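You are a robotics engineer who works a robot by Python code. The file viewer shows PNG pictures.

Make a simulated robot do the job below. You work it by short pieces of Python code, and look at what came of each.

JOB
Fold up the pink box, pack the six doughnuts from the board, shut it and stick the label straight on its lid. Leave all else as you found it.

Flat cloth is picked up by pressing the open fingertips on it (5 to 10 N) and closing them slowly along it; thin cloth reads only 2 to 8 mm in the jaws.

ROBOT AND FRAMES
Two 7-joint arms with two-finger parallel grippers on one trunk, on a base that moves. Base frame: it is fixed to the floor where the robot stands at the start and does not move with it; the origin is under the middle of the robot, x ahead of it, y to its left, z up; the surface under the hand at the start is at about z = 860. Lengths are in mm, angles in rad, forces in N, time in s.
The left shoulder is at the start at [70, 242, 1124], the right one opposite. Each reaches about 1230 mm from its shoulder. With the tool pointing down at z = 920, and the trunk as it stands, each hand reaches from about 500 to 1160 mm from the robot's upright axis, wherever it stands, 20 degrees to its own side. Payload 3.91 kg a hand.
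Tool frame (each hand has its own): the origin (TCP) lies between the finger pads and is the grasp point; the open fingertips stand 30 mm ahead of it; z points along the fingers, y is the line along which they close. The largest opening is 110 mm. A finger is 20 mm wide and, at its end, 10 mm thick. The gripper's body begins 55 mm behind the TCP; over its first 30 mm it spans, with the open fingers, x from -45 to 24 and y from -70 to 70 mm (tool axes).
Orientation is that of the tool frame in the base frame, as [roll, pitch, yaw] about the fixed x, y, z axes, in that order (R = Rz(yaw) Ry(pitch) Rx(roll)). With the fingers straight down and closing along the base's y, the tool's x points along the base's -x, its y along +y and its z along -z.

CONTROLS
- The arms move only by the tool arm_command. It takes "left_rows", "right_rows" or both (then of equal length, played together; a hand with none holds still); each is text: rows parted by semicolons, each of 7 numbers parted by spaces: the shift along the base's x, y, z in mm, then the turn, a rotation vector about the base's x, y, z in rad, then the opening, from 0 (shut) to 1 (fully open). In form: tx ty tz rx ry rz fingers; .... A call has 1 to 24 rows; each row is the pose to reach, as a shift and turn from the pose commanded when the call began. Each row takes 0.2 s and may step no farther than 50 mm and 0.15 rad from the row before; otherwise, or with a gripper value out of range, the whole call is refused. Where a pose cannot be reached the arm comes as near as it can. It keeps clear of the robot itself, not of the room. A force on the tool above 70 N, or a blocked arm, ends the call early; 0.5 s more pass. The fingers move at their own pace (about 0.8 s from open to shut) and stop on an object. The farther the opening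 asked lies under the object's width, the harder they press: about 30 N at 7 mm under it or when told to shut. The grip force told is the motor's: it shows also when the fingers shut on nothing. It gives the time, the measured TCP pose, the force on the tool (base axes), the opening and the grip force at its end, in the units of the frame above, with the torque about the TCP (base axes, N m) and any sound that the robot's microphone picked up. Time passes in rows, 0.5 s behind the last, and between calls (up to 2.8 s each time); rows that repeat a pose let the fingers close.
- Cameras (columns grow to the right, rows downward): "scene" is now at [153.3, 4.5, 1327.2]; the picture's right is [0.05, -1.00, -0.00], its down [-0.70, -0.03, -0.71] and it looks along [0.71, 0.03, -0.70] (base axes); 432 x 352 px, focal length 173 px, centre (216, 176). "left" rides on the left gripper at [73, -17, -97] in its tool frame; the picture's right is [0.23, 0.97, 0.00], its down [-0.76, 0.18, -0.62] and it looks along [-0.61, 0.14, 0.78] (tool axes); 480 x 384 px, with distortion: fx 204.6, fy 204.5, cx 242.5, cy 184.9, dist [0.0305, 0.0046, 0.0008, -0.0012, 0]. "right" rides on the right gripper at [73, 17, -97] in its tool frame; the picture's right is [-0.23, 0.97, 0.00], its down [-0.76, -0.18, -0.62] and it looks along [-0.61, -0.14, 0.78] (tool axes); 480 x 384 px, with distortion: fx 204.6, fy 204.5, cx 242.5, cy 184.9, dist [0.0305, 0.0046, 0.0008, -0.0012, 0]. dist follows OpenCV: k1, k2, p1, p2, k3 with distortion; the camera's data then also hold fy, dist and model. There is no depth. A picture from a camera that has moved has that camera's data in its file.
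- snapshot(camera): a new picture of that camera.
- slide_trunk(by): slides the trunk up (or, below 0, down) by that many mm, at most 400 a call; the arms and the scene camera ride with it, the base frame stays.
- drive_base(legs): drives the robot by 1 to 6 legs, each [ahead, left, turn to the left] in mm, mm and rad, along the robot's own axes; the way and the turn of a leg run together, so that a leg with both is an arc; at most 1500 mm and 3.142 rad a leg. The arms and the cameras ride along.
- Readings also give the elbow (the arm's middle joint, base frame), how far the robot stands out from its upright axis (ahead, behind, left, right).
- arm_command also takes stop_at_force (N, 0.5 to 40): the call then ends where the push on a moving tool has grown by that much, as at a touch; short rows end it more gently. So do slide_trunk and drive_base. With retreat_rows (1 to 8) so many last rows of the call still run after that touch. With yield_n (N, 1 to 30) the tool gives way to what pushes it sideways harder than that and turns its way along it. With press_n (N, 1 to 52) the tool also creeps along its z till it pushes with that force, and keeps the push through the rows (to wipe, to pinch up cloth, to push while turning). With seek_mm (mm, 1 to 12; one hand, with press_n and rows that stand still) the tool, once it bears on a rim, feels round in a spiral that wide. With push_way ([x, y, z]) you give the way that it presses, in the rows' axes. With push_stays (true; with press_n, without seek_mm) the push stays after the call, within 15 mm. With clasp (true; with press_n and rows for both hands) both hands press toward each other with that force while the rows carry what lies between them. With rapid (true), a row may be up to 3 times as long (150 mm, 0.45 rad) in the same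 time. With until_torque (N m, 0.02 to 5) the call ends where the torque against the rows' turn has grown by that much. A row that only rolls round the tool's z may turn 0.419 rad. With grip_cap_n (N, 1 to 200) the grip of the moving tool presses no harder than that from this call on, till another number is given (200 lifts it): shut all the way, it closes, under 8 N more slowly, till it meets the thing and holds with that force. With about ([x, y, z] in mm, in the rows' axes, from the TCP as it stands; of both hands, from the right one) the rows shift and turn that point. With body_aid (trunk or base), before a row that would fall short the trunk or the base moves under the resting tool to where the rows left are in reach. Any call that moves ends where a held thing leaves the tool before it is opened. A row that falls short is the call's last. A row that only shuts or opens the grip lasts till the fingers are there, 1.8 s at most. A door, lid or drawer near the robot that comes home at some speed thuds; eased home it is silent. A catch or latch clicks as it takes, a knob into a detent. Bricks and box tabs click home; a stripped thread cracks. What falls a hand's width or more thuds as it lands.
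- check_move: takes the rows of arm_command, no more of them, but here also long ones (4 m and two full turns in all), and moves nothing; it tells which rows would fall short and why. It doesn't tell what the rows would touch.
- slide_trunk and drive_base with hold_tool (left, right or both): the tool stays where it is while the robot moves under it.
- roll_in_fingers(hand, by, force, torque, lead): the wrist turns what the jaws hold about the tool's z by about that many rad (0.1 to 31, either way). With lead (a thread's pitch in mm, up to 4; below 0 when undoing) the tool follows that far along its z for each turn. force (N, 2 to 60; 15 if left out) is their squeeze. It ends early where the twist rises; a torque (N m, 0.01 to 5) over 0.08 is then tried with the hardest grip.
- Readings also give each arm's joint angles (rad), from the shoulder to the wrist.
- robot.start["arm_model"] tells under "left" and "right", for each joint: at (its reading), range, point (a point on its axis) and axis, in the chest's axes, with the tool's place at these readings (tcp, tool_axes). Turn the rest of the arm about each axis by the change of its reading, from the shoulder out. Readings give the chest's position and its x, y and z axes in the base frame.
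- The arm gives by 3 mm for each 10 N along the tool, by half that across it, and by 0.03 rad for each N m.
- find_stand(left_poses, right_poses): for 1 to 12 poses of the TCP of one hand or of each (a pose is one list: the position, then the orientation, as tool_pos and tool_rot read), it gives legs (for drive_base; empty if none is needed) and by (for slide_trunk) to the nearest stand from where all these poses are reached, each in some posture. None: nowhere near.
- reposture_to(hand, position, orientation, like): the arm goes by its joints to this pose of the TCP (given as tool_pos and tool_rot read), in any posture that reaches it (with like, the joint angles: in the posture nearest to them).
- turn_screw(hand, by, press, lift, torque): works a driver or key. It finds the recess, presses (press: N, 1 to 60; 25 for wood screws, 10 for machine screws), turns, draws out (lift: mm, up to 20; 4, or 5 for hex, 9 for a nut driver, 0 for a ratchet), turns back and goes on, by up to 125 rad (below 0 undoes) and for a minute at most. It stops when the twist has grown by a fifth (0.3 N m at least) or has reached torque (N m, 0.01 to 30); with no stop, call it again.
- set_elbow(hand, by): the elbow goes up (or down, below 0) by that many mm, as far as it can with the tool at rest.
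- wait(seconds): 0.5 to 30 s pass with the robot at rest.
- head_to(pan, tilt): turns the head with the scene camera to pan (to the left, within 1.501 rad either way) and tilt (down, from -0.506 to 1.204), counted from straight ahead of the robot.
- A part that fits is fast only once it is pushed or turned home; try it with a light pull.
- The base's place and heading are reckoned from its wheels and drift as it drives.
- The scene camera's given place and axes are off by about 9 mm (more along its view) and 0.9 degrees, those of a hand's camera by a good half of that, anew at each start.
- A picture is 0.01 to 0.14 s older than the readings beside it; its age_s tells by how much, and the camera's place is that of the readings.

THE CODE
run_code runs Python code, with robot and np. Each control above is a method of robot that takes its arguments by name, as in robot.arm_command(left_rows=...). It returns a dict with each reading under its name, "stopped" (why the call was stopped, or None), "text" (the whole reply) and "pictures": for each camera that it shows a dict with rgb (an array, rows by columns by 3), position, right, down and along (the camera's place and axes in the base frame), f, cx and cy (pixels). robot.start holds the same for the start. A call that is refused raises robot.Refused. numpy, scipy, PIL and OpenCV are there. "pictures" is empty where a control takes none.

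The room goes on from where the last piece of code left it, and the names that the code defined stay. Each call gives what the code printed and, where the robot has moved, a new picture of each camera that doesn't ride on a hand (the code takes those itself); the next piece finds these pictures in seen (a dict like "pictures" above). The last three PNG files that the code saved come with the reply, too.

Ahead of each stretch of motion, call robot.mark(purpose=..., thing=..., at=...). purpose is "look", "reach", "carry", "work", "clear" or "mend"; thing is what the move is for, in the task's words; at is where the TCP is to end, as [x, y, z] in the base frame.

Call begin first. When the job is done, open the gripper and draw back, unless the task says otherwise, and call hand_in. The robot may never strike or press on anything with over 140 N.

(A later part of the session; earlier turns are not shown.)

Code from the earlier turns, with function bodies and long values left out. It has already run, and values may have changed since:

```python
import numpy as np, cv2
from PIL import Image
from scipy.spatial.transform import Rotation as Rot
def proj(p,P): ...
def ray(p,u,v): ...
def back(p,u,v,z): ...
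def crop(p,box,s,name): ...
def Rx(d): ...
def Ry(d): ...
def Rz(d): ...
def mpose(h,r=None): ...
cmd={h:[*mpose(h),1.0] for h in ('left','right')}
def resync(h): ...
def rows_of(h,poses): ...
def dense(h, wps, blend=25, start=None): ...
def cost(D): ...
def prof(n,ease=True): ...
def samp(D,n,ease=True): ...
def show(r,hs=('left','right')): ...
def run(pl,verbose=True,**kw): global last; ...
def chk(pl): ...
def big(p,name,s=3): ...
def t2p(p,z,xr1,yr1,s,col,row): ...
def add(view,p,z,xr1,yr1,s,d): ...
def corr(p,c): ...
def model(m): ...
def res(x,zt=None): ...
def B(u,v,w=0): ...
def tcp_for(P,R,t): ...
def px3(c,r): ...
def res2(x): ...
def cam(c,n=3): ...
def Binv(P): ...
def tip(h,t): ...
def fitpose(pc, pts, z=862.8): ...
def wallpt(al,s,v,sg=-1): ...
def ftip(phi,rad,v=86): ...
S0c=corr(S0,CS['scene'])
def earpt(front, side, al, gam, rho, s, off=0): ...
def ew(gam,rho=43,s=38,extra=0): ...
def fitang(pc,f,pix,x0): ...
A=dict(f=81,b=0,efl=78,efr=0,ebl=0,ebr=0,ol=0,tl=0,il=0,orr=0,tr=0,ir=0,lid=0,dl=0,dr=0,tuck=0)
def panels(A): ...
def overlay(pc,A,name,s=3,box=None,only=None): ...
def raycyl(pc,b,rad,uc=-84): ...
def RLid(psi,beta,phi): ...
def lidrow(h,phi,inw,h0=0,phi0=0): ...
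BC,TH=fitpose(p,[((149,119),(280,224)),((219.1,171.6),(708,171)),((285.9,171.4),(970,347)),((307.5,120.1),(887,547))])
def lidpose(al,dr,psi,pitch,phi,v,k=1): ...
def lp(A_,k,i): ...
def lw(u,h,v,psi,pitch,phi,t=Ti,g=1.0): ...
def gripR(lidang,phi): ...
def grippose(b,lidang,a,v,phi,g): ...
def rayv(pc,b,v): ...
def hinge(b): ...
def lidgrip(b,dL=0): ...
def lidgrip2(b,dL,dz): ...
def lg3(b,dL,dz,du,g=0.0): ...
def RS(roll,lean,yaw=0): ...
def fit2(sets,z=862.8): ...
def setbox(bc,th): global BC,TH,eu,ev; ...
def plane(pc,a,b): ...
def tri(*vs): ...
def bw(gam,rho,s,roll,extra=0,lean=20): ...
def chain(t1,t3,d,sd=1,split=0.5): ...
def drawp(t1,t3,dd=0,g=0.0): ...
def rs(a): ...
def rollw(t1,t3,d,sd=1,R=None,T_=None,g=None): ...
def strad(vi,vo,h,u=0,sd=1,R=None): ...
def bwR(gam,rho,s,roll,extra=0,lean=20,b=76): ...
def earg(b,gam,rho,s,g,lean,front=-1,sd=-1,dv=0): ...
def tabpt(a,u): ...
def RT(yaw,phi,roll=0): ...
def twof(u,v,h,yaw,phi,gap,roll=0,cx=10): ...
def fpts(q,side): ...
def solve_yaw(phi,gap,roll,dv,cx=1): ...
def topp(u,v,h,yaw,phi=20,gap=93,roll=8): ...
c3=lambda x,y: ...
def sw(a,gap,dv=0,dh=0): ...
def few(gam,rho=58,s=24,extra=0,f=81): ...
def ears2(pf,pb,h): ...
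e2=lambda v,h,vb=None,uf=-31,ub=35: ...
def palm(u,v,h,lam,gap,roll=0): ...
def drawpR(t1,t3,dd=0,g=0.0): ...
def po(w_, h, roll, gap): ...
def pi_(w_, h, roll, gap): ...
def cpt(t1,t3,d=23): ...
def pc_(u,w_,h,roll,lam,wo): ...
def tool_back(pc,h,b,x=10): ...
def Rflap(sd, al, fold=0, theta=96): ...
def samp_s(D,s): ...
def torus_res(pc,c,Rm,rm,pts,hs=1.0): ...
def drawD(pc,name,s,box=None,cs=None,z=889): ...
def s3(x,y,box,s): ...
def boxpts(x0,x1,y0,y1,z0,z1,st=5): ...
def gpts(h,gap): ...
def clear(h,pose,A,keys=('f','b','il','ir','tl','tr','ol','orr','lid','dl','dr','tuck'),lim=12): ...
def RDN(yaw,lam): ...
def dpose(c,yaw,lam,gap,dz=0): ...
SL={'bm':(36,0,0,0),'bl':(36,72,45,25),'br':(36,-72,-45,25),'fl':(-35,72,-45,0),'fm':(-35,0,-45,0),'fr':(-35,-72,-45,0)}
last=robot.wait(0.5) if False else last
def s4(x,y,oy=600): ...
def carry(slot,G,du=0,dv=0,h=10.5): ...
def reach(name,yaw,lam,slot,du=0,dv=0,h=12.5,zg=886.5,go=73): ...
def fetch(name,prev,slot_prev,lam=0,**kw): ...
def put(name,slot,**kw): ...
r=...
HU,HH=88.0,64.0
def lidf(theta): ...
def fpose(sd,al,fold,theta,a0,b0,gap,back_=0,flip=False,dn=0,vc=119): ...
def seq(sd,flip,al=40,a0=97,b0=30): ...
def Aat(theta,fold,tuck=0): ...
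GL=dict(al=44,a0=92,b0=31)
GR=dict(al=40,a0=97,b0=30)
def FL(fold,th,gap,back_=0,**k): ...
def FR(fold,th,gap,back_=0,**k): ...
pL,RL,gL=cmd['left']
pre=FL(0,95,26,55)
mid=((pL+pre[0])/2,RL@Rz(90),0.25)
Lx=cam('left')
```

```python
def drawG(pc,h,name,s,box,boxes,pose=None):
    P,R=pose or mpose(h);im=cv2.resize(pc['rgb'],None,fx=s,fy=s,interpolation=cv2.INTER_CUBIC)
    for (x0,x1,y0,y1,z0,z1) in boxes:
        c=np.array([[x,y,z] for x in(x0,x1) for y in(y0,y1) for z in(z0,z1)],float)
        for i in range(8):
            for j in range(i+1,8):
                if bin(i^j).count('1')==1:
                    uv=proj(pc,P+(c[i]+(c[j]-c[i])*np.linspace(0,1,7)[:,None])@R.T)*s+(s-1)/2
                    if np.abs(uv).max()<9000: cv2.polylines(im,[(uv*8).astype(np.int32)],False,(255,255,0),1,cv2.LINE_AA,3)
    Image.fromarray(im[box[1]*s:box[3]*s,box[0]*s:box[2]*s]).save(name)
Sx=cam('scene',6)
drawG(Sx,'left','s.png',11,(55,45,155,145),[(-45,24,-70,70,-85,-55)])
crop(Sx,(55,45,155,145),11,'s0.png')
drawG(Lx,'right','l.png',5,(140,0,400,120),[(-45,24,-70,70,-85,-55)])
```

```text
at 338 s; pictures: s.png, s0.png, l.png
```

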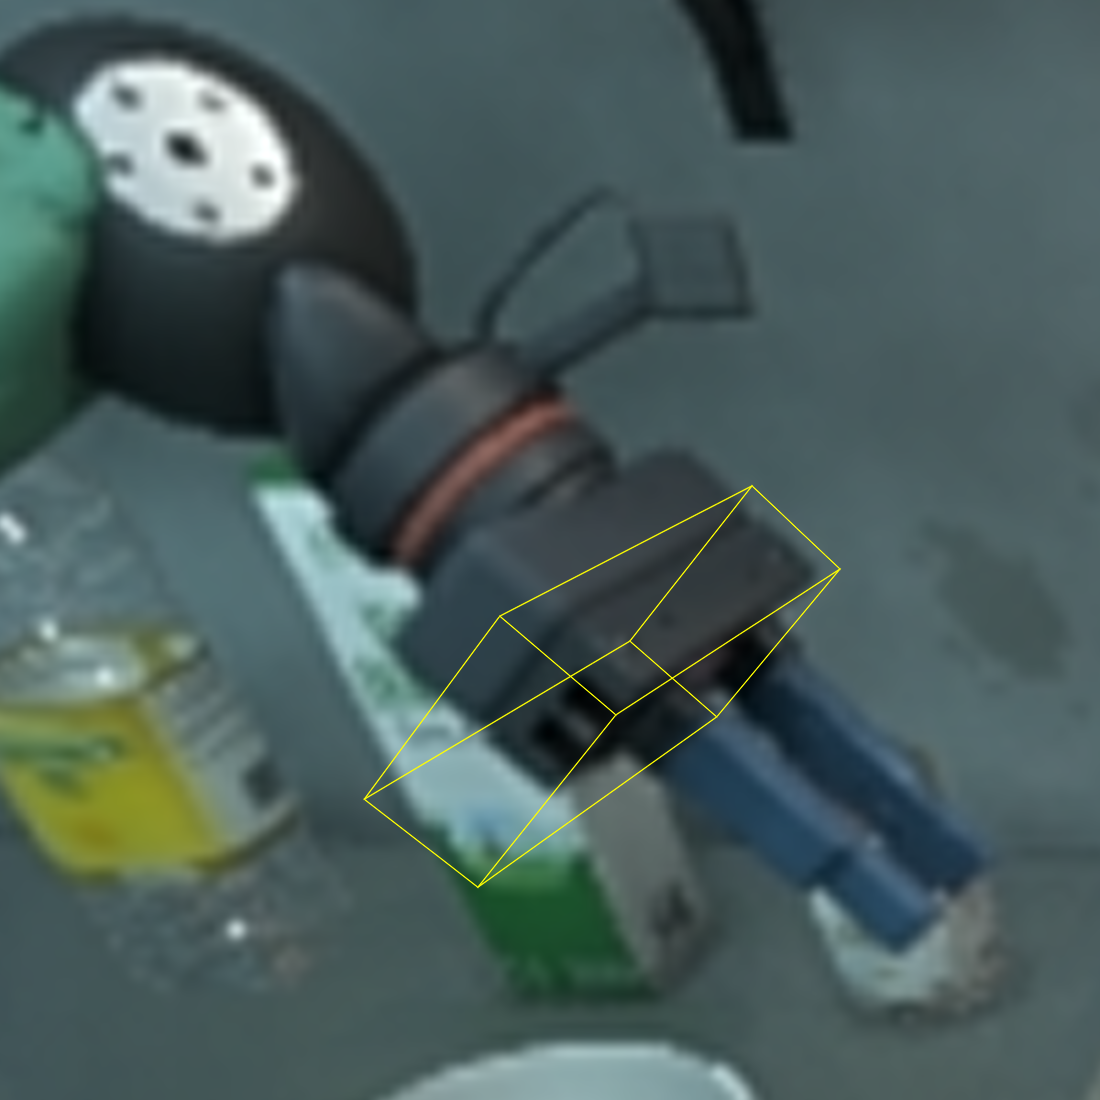

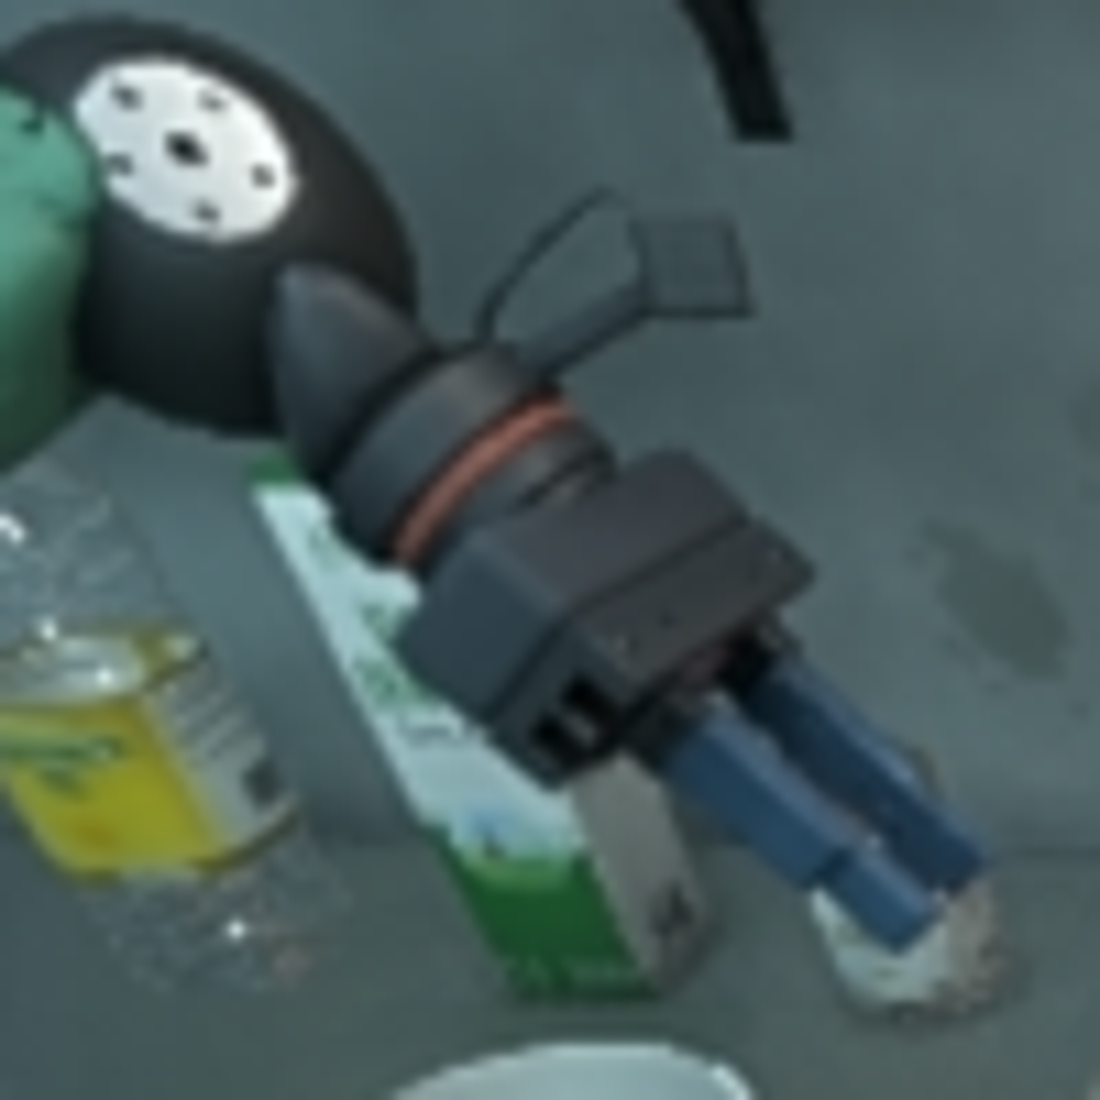

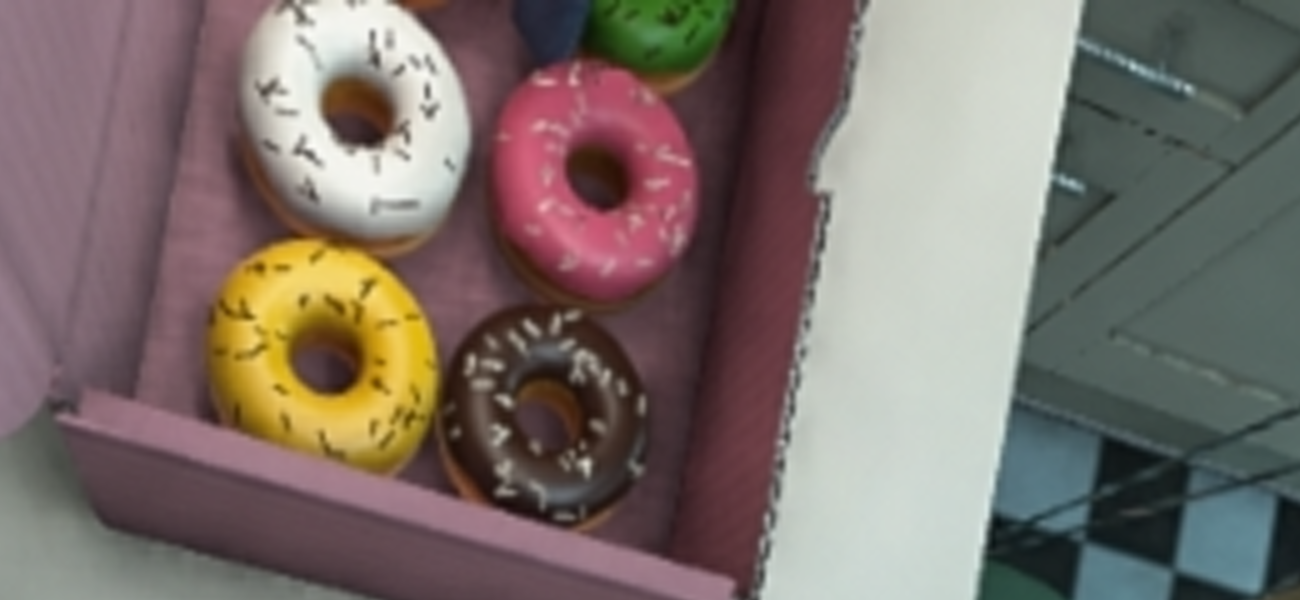

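```python
def gpts(h,gap):
    cy=18 if h=='right' else -18;g=gap/2
    return {'f+':np.vstack([boxpts(-10,10,g,g+10,0,30,2.5),boxpts(-10,10,g,g+15,-55,0,2.5)]),'f-':np.vstack([boxpts(-10,10,-g-10,-g,0,30,2.5),boxpts(-10,10,-g-15,-g,-55,0,2.5)]),
      'body':boxpts(-24,24,-68,68,-120,-55),'blk':boxpts(-45,-24,-28,28,-120,-70),'cam':boxpts(62,101,cy-18,cy+18,-128,-88),'wrist':boxpts(-42,42,-42,42,-235,-120,10)}
def rows_of(h,poses):
    p0,R0,_=cmd[h]; out=[];prev=np.zeros(3)
    for p,R,g in poses:
        rv=Rot.from_matrix(R@R0.T).as_rotvec();m=np.linalg.norm(rv)
        if m>1e-6:
            alt=rv*(1-2*np.pi/m)
            if np.linalg.norm(alt-prev)<np.linalg.norm(rv-prev): rv=alt
        prev=rv
        out.append(' '.join(f'{a:.2f}' for a in (np.array(p)-p0))+' '+' '.join(f'{a:.5f}' for a in rv)+f' {g:.4f}')
    return '; '.join(out)
GL=dict(al=36,a0=86,b0=31);GR=dict(al=35,a0=95,b0=30)
SW=[(97,85),(97,75),(97,65),(96,57),(94,50),(92,45),(91,41)]
pre=FL(0,95,26,60);mid=((pL+pre[0])/2,RL@Rz(90),0.25)
print(robot.check_move(left_rows=rows_of('left',[mid,pre,FL(0,95,26)]+[FL(f,95,0) for f in(25,50,75,97)]+[FL(f,t,0) for f,t in SW]))['text'])
print(robot.check_move(right_rows=rows_of('right',[FR(0,95,26,60),FR(0,95,26)]+[FR(f,95,0) for f in(25,50,75,97)]+[FR(f,t,0) for f,t in SW]))['text'])
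for f,t in SW[3:]:
    print(f,t,'L',clear('left',FL(f,t,2.3),Aat(t,f),keys=('f','b','tl','ol','lid','tuck'),lim=20),'| R',clear('right',FR(f,t,2.3),Aat(t,f),keys=('f','b','tr','orr','lid','tuck'),lim=20))
for tk in(40,50,60,70,80,90,100,110): print(tk,clear('left',FL(91,41,2.3),Aat(41,91,tk),keys=('tuck',),lim=20))
for F,h in((FL,'left'),(FR,'right')):
    for bk in(60,0):
        p,R,g=F(0,95,26,bk);print(h,bk,'tips',Binv(p+R@[0,0,30]).round(0),'wrist',(p+R@[0,0,-190]).round(0))
```

```text
every row is in reach
every row is in reach
96 57 L  | R f-/lid:19.3
94 50 L  | R f-/lid:19.7
92 45 L  | R 
91 41 L body/f:16.5 body/tl:15.4 body/ol:15.4 cam/floor:6.7 | R 
40 cam/floor:6.7
50 blk/tuck:11.1 cam/floor:6.7
60 blk/tuck:4.3 cam/floor:6.7
70 body/tuck:14.0 blk/tuck:8.0 cam/floor:6.7
80 body/tuck:6.5 blk/tuck:14.3 cam/floor:6.7
90 f-/tuck:15.0 body/tuck:6.0 cam/floor:6.7
100 f+/tuck:18.9 f-/tuck:10.1 body/tuck:14.2 cam/floor:6.7
110 f+/tuck:16.7 f-/tuck:6.6 cam/floor:6.7
left 60 tips [100. 185. 198.] wrist [ 834.  376. 1238.]
left 0 tips [ 95. 150. 150.] wrist [ 826.  341. 1190.]
right 60 tips [ 101. -183.  208.] wrist [ 770. -245. 1250.]
right 0 tips [  96. -149.  159.] wrist [ 769. -210. 1201.]
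at 338 s; pictures: scene
```

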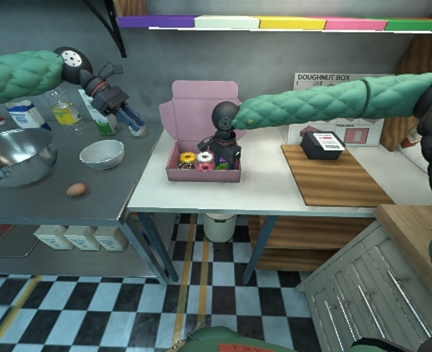

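```python
im=cv2.resize(Sx['rgb'][0:170,0:260],None,fx=5,fy=5,interpolation=cv2.INTER_CUBIC)
p,R,g=fpose(1,36,0,95,86,67,26,0,True);W=p+R@[0,0,-190];print(W)
uv=proj(Sx,W)[0]*5;dist=(W-Sx['position'])@Sx['along'];cv2.circle(im,(int(uv[0]),int(uv[1])),int(47*173/dist*5),(255,255,0),1)
Image.fromarray(im).save('s.png')
for px in[(124,57),(112,30),(100,8),(122,30),(120,20)]:
    d=ray(Sx,*px);print(px,[(Sx['position']+d*(x-Sx['position'][0])/d[0]).round(0) for x in(800,950,1100)])
crop(S0c,(0,0,260,170),5,'s0.png');print(S0c['position'])
```

```text
[ 830.09  377.09 1189.78]
(124, 57) [array([ 800.,  300., 1214.]), array([ 950.,  350., 1190.]), array([1100.,  401., 1165.])]
(112, 30) [array([ 800.,  310., 1276.]), array([ 950.,  363., 1266.]), array([1100.,  416., 1256.])]
(100, 8) [array([ 800.,  322., 1320.]), array([ 950.,  378., 1319.]), array([1100.,  434., 1319.])]
(122, 30) [array([ 800.,  283., 1276.]), array([ 950.,  330., 1266.]), array([1100.,  377., 1256.])]
(120, 20) [array([ 800.,  281., 1297.]), array([ 950.,  327., 1291.]), array([1100.,  374., 1286.])]
[ 157.9     5.67 1333.23]
at 338 s; pictures: s.png, s0.png
```

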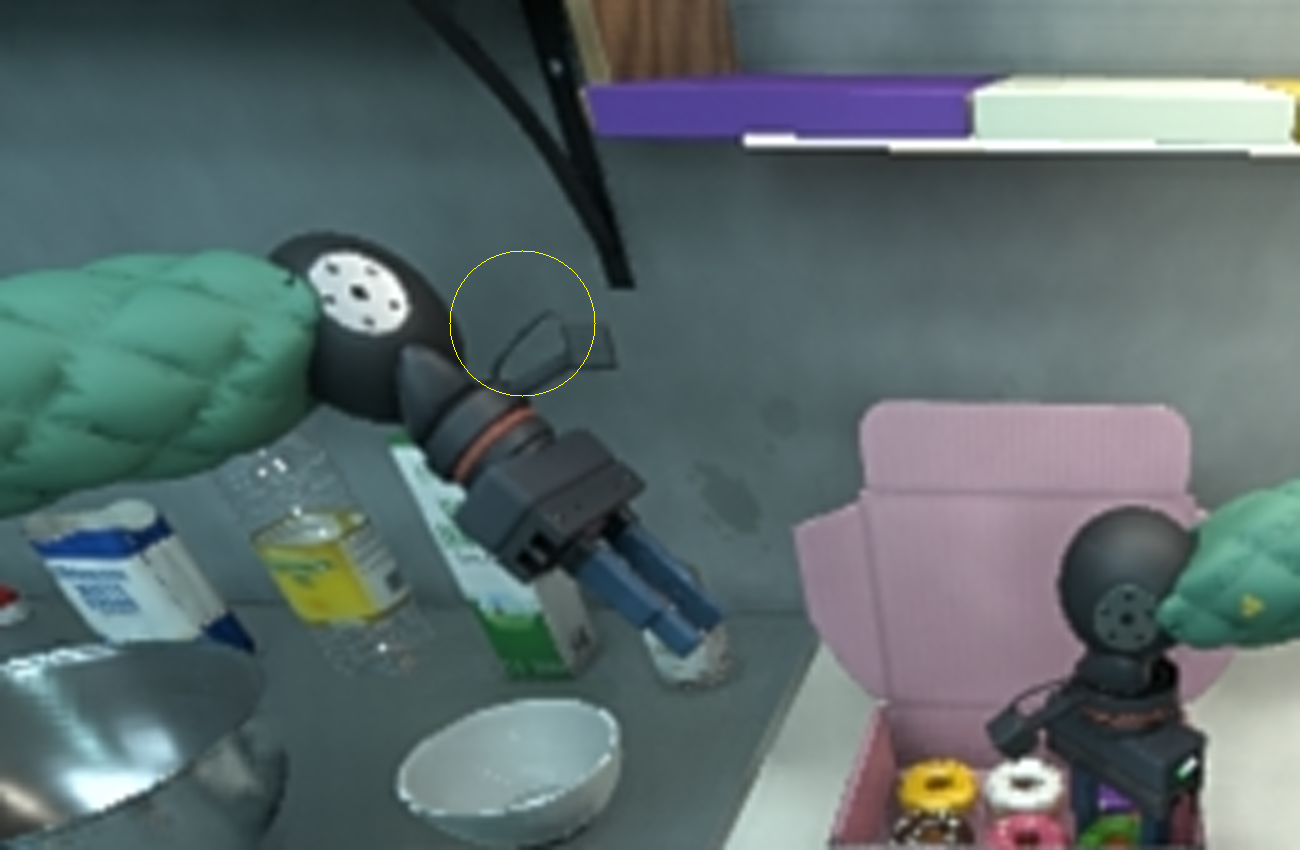

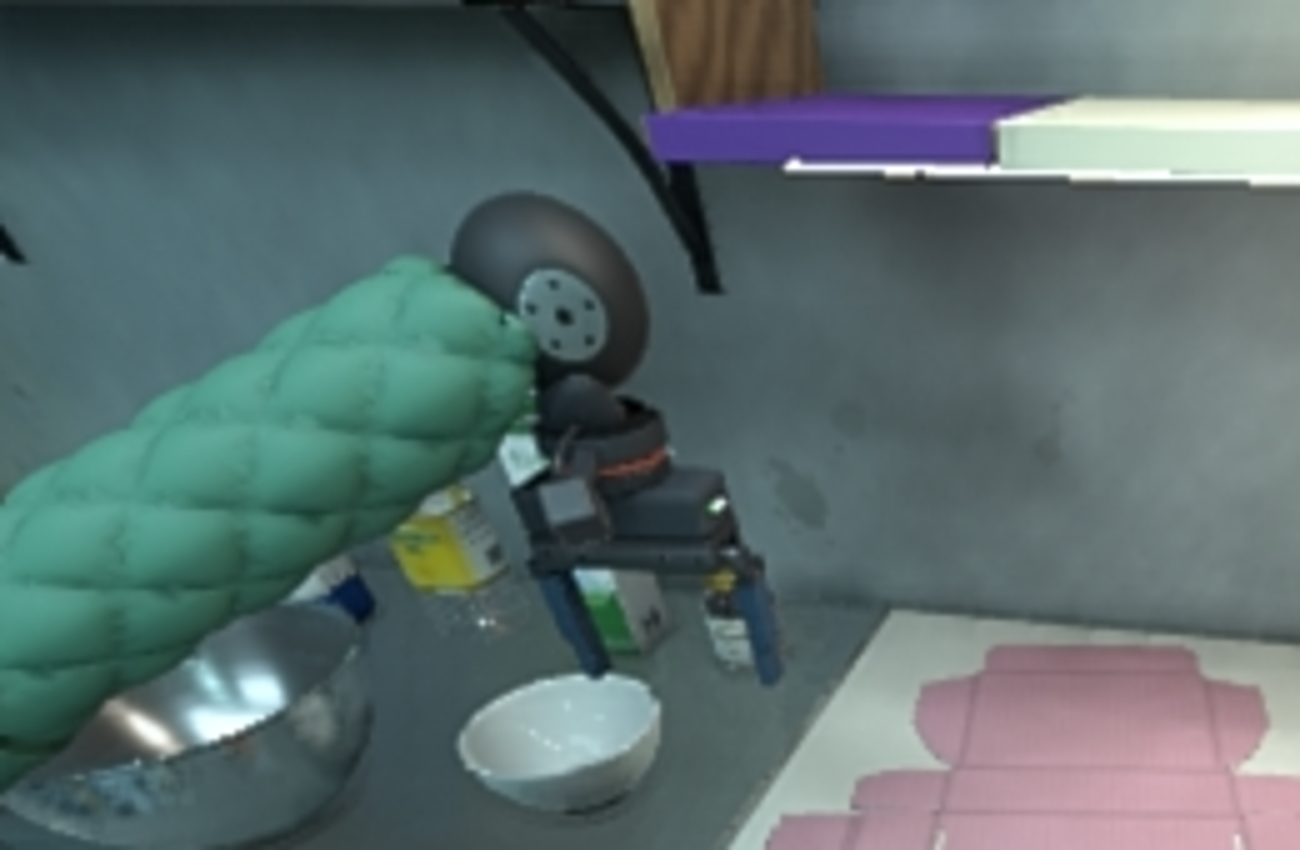

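```python
preL=fpose(1,GL['al'],0,95,GL['a0'],68,30,0,True);preR=fpose(-1,GR['al'],0,95,GR['a0'],68,30,0,False)
pL,RL,gL=cmd['left']
def slerp(Ra,Rb,t): return Rot.from_rotvec(t*Rot.from_matrix(Rb@Ra.T).as_rotvec()).as_matrix()@Ra
midL=((pL+preL[0])/2+[0,8,0],slerp(RL@Rz(90),preL[1]@Rz(-90),0.5),0.28)
u,v,yw,lm=SL['fr'];v+=0.5
rel=dpose(B(u,v,12),yw,lm,72);up=dpose(B(u,v-2,95),yw,lm,72)
Rm=slerp(up[1],preR[1],0.7)
wR=[dpose(B(u,v,50),yw,lm,72),up,(tcp_for(B(35,-200,140),Rm,(0,0,30)),Rm,0.35),preR]
DL=dense('left',[midL,preL],10);DR=dense('right',wR,22,start=rel)
n=23;print(cost(DL)[-1]/prof(n)[1],cost(DR)[-1]/prof(n-1)[1])
plL=samp(DL,n);plR=samp(DR,14);plR=[rel]+plR+[plR[-1]]*(n-15)
print(cost(DR)[-1]/prof(14)[1])
plR=[rel]+samp(DR,n-1)
for a,b in zip(plL,plR):
    s1=clear('left',a,Aat(95,0),lim=14);s2=clear('right',b,Aat(95,0),lim=14)
    if s1 or s2: print(Binv(a[0]).round(0),s1,'|',Binv(b[0]).round(0),s2)
print(max((b[0]+b[1]@[0,0,-190])[2] for b in plR),[(a[0]+a[1]@[0,0,-190]).round(0) for a in plL[::6]])
ck=chk({'left':plL,'right':plR})
```

```text
48.42124578472984 19.835334985036056
32.33003418820837
[ -1. 225. 195.]  | [-34. -71.  34.] f+/floor:4.0 f-/f:6.4 f-/ir:4.8 f-/tr:4.8 f-/orr:12.3 f-/floor:4.0
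[  3. 225. 194.]  | [-35. -71.  44.] f+/floor:13.9 f-/f:6.8 f-/ir:4.8 f-/tr:4.8 f-/orr:12.3 f-/floor:13.9
[  8. 225. 193.]  | [-34. -72.  64.] f-/f:7.5 f-/ir:4.7 f-/tr:4.7 f-/orr:12.2
[ 12. 225. 192.]  | [-34. -72.  84.] f-/f:10.7 f-/ir:7.7 f-/tr:7.8
[ 17. 224. 191.]  | [-34. -73. 103.] f-/ir:10.7 f-/tr:10.7
[ 54. 220. 183.]  | [  13. -164.  150.] body/dr:8.6
[ 59. 219. 182.]  | [  19. -176.  154.] body/dr:9.1
[ 63. 217. 181.]  | [  25. -188.  158.] body/dr:13.8
[ 87. 208. 176.]  | [  72. -208.  176.] f+/dr:8.8
[ 92. 207. 175.]  | [  84. -206.  179.] f+/dr:8.2
[ 96. 205. 174.]  | [  94. -205.  182.] f+/dr:12.1
1202.2028261703474 [array([ 736.,  419., 1203.]), array([ 764.,  412., 1199.]), array([ 790.,  403., 1195.]), array([ 817.,  386., 1192.])]
23 rows: every row is in reach
at 338 s; pictures: scene
```

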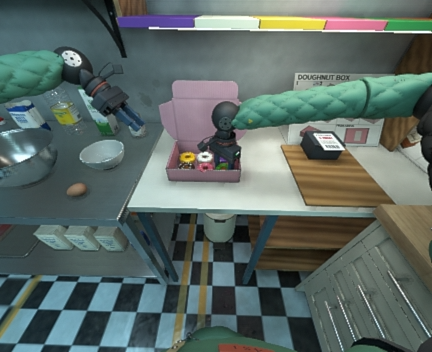

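```python
wR=[dpose(B(u,v,50),yw,lm,72),up,(tcp_for(B(25,-208,138),Rm,(0,0,30)),Rm,0.35),preR]
DR=dense('right',wR,22,start=rel);n=24
plL=samp(DL,n);plR=[rel]+samp(DR,n-1)
robot.mark(purpose='reach',thing="side flaps of the box's lid",at=[float(x) for x in preR[0]])
r=run({'left':plL,'right':plR});print(r['left_elbow'],r['right_elbow'])
Lx=cam('left');Rx_=cam('right');Sx=cam('scene')
overlay(Lx,Aat(95,0),'l.png',3,only=('floor','b','tl','f','lid','dl','tuck'));overlay(Rx_,Aat(95,0),'r.png',3,only=('floor','b','tr','f','lid','dr','tuck'));overlay(Sx,Aat(95,0),'s.png',6,(110,45,310,205))
```

```text
left pos [806.1, 268.3, 1034.6] rot [-3.032, 0.621, 1.531] F [-0.3, -0.2, -0.6] T [0.0, -0.02, 0.0] gap 30.7 gf 0.0 q [1.468, 0.831, -1.276, 1.667, 2.032, -1.422, -0.808]
right pos [764.1, -138.4, 1045.3] rot [-3.035, -0.606, 1.402] F [0.4, 0.3, -0.3] T [0.01, -0.02, -0.02] gap 31.3 gf 0.0 q [1.749, 1.002, -1.627, 1.827, -1.019, 1.192, -0.681]
t 343.7 stopped: None | left joints allow a turn about the tool's z of: [2.269, -4.363] / right joints allow a turn about the tool's z of: [4.014, -2.443] / stops so far: 2, the hardest at 119 N
[458.1, 708.4, 1089.7] [391.9, -588.4, 1171.9]
at 344 s; pictures: scene, l.png, r.png, s.png
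```

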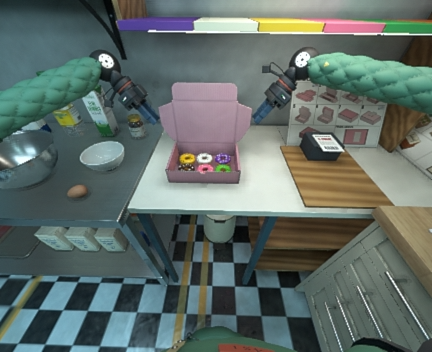

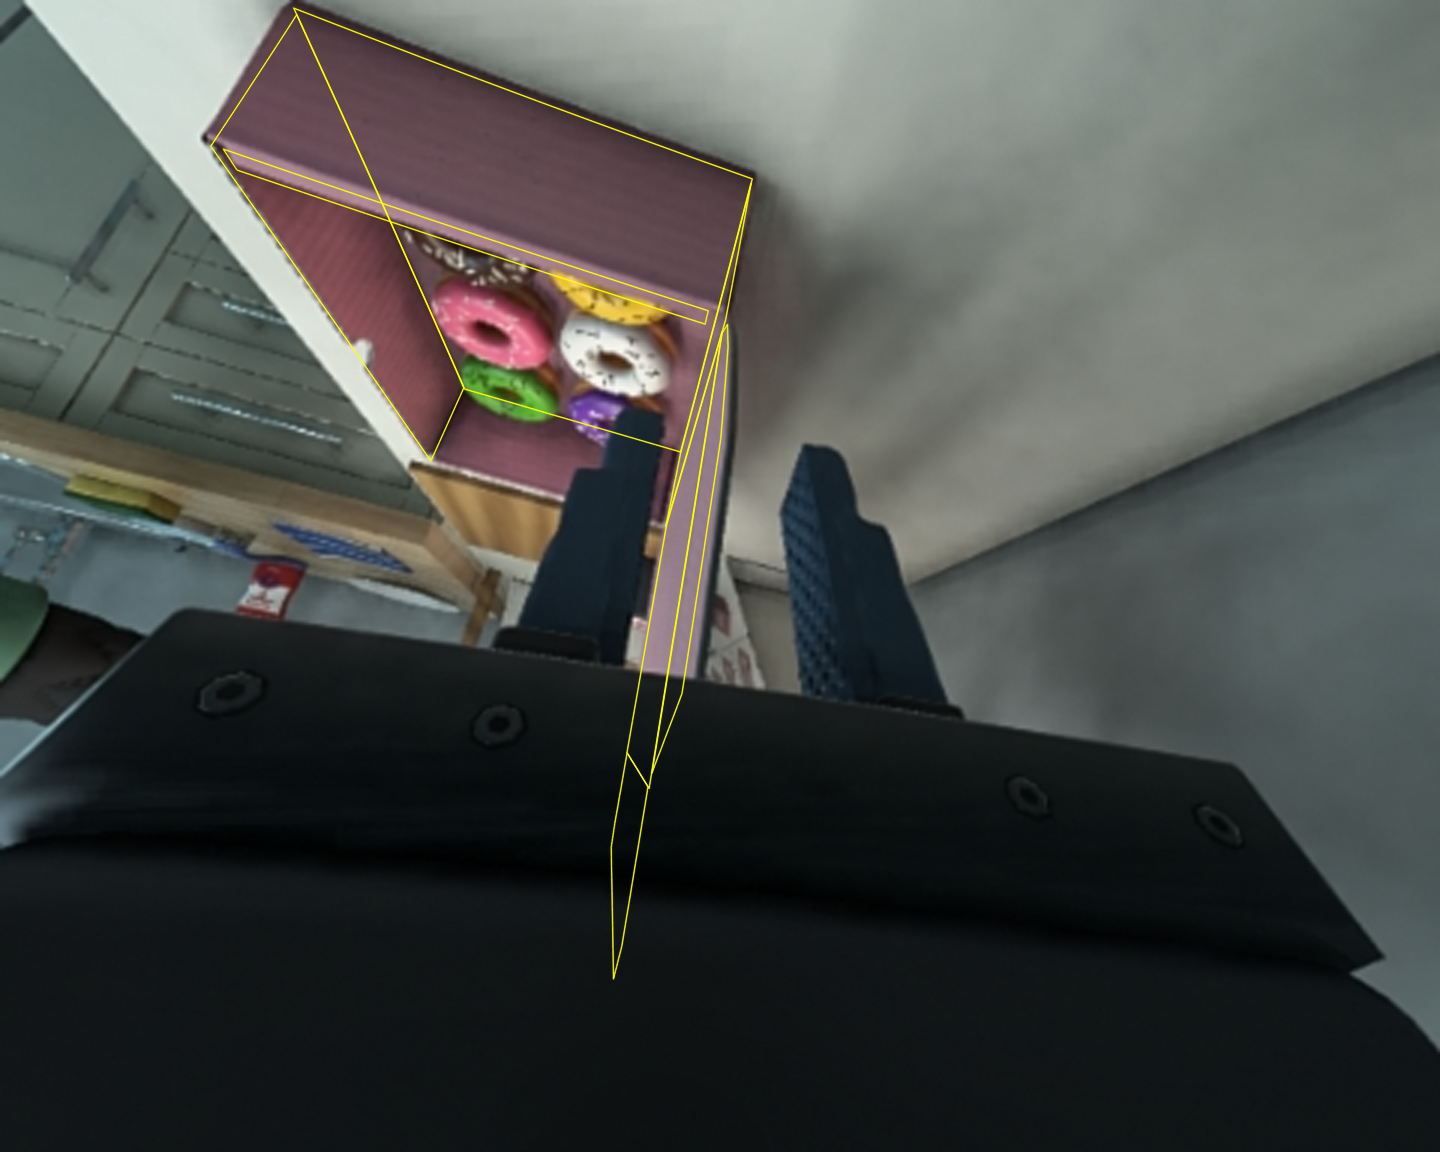

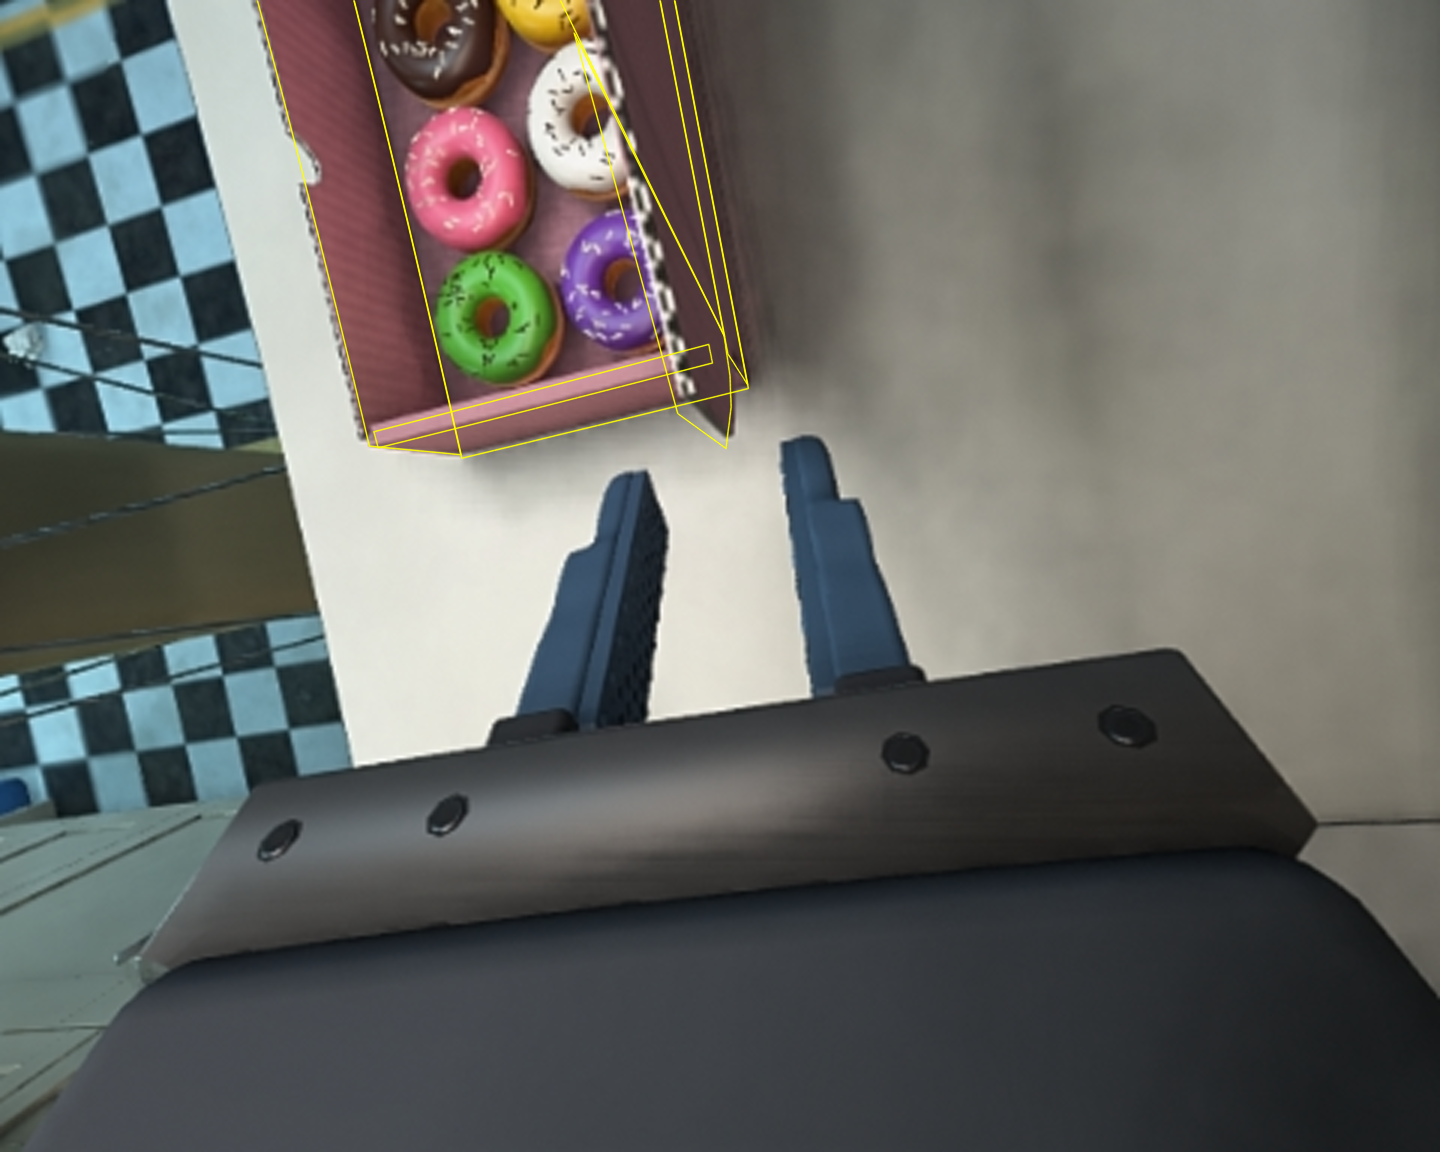

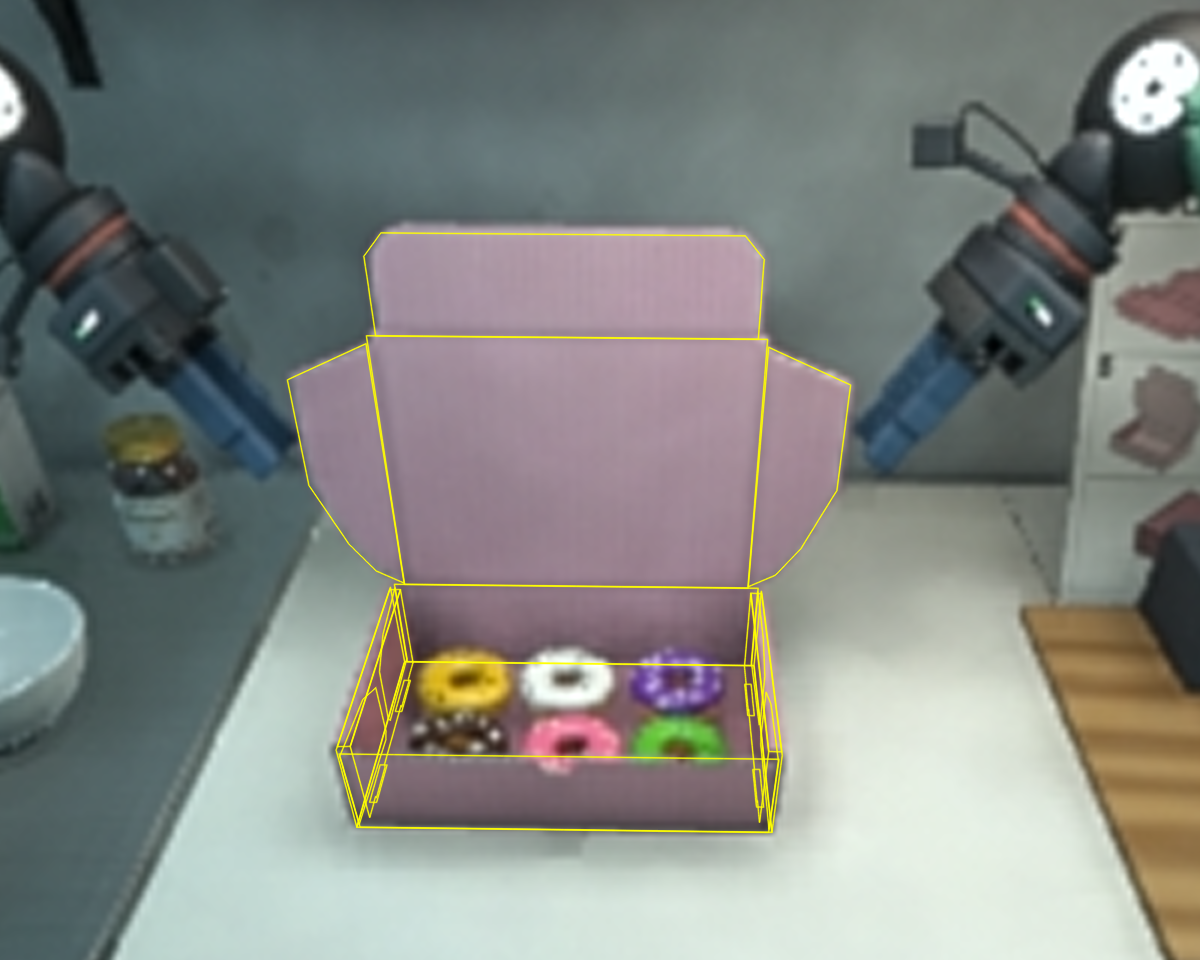

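```python
for px,z in[((15,187),860.5),((57,145),990),((20,165),990),((20,131),990)]: print(px,back(Sx,*px,z).round(0))
setbox(B(0,1.8,0),TH);HU=89.0
robot.mark(purpose='reach',thing="side flaps of the box's lid",at=[float(x) for x in FL(0,95,0)[0]])
last=robot.set_elbow(hand='left',by=120);print(last['left_elbow'],last['left_joint angles'],last['left_tool_pos'])
print(robot.check_move(left_rows=rows_of('left',[FL(0,95,26)]+[FL(f,95,0) for f in(25,50,75,97)]+[FL(f,t,0) for f,t in SW]))['text'])
def ins(sd,G_,flip): return [fpose(sd,G_['al'],0,95,G_['a0'],b,g,0,flip) for b,g in((58,28),(44,24),(G_['b0']+3,18),(G_['b0'],14),(G_['b0'],0))]
r=run({'left':ins(1,GL,True),'right':ins(-1,GR,False)},grip_cap_n=30);print(r['left_elbow'],r['right_elbow'])
Sx=cam('scene');overlay(Sx,Aat(95,0),'s.png',6,(110,45,310,205))
```

```text
(15, 187) [644. 763. 860.]
(57, 145) [703. 573. 990.]
(20, 165) [602. 623. 990.]
(20, 131) [813. 764. 990.]
[445.2, 708.3, 1210.8] [1.847, 0.838, -1.799, 1.665, 2.302, -1.204, -0.962] [806.3, 267.9, 1036.2]
every row is in reach
left pos [803.1, 232.3, 1035.6] rot [-3.039, 0.62, 1.532] F [-0.7, 0.1, 2.8] T [0.14, 0.01, -0.05] gap 1.9 gf 29.8 q [1.841, 0.798, -1.792, 1.681, 2.288, -1.168, -0.916]
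right pos [769.2, -99.0, 1046.4] rot [-3.036, -0.609, 1.406] F [-0.9, 0.9, 0.0] T [-0.14, 0.03, 0.07] gap 2.1 gf 30.1 q [1.772, 0.942, -1.653, 1.824, -1.021, 1.154, -0.639]
t 347.4 stopped: None | left joints allow a turn about the tool's z of: [2.269, -4.363] / right joints allow a turn about the tool's z of: [4.014, -2.443] / stops so far: 2, the hardest at 119 N
[459.7, 697.0, 1213.3] [413.4, -568.7, 1178.2]
at 347 s; pictures: scene, s.png
```

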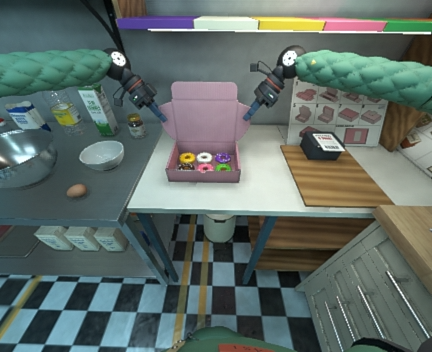

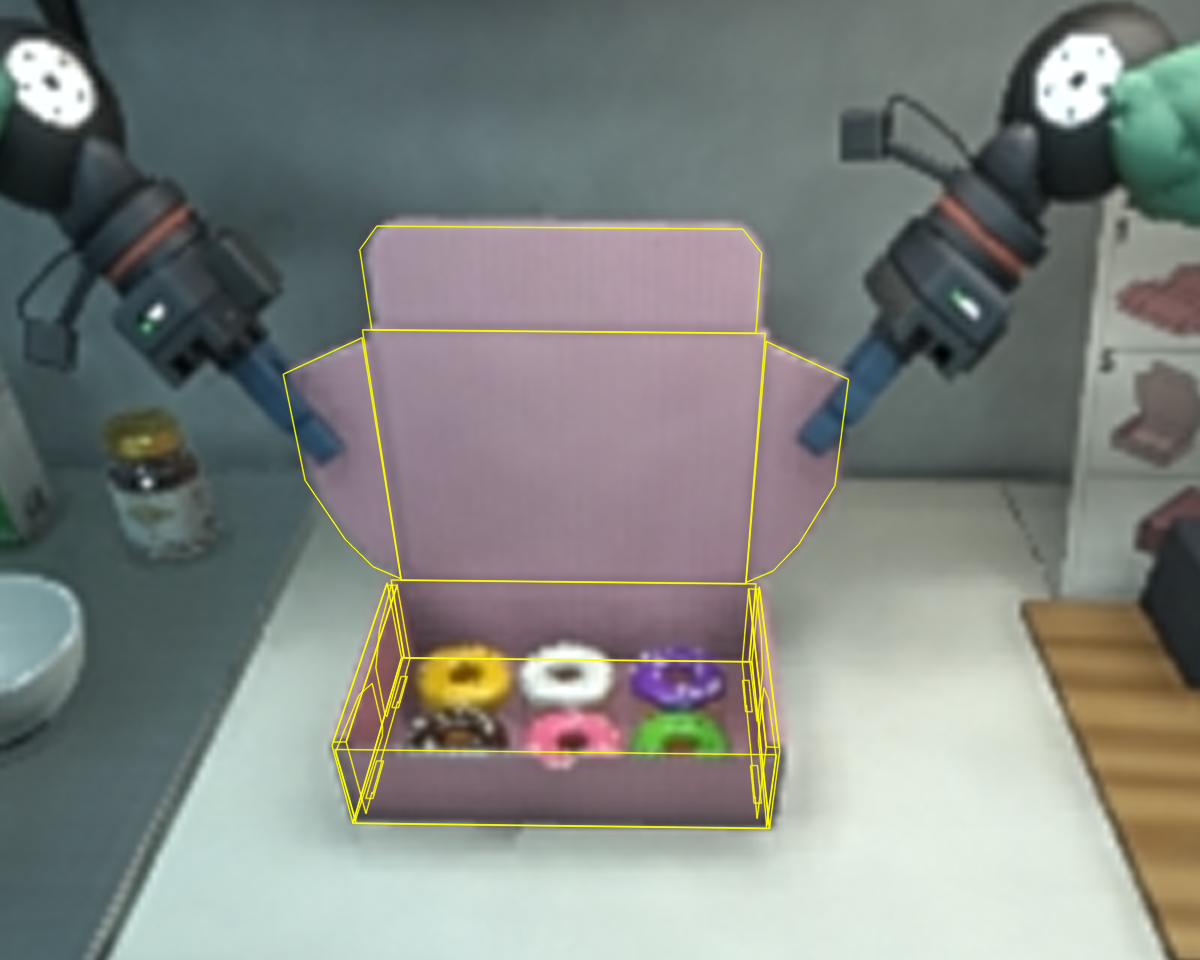

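```python
fs=prof(15)[0]*99
robot.mark(purpose='work',thing="side flaps of the box's lid",at=[float(x) for x in FR(99,95,0)[0]])
r=run({'left':[FL(f,95,0) for f in fs],'right':[FR(f,95,0) for f in fs]},stop_at_force=25);print(r['left_elbow'],r['right_elbow'])
Lx=cam('left');Rx_=cam('right');Sx=cam('scene')
overlay(Lx,Aat(95,99),'l.png',3,only=('floor','b','tl','f','lid','dl'));overlay(Rx_,Aat(95,99),'r.png',3,only=('floor','b','tr','f','lid','dr'));overlay(Sx,Aat(95,99),'s.png',6,(110,45,310,205))
```

```text
left pos [749.8, 180.0, 1040.0] rot [3.128, 0.546, -3.106] F [-0.6, -5.4, 1.6] T [-0.09, -0.11, -0.35] gap 2.4 gf 29.6 q [2.241, 0.579, -2.168, 2.063, 1.391, -1.086, 1.529]
right pos [728.6, -39.3, 1051.0] rot [3.13, -0.527, -0.246] F [0.6, 6.7, -1.1] T [0.19, 0.08, 0.36] gap 2.2 gf 30.0 q [2.053, 0.712, -1.908, 2.105, -1.806, 1.41, 1.649]
t 351.3 stopped: None | left joints allow a turn about the tool's z of: [4.538, -1.571] / right joints allow a turn about the tool's z of: [1.396, -4.712] / stops so far: 2, the hardest at 119 N
[453.1, 601.6, 1388.5] [458.2, -480.3, 1305.5]
at 351 s; pictures: scene, l.png, r.png, s.png
```

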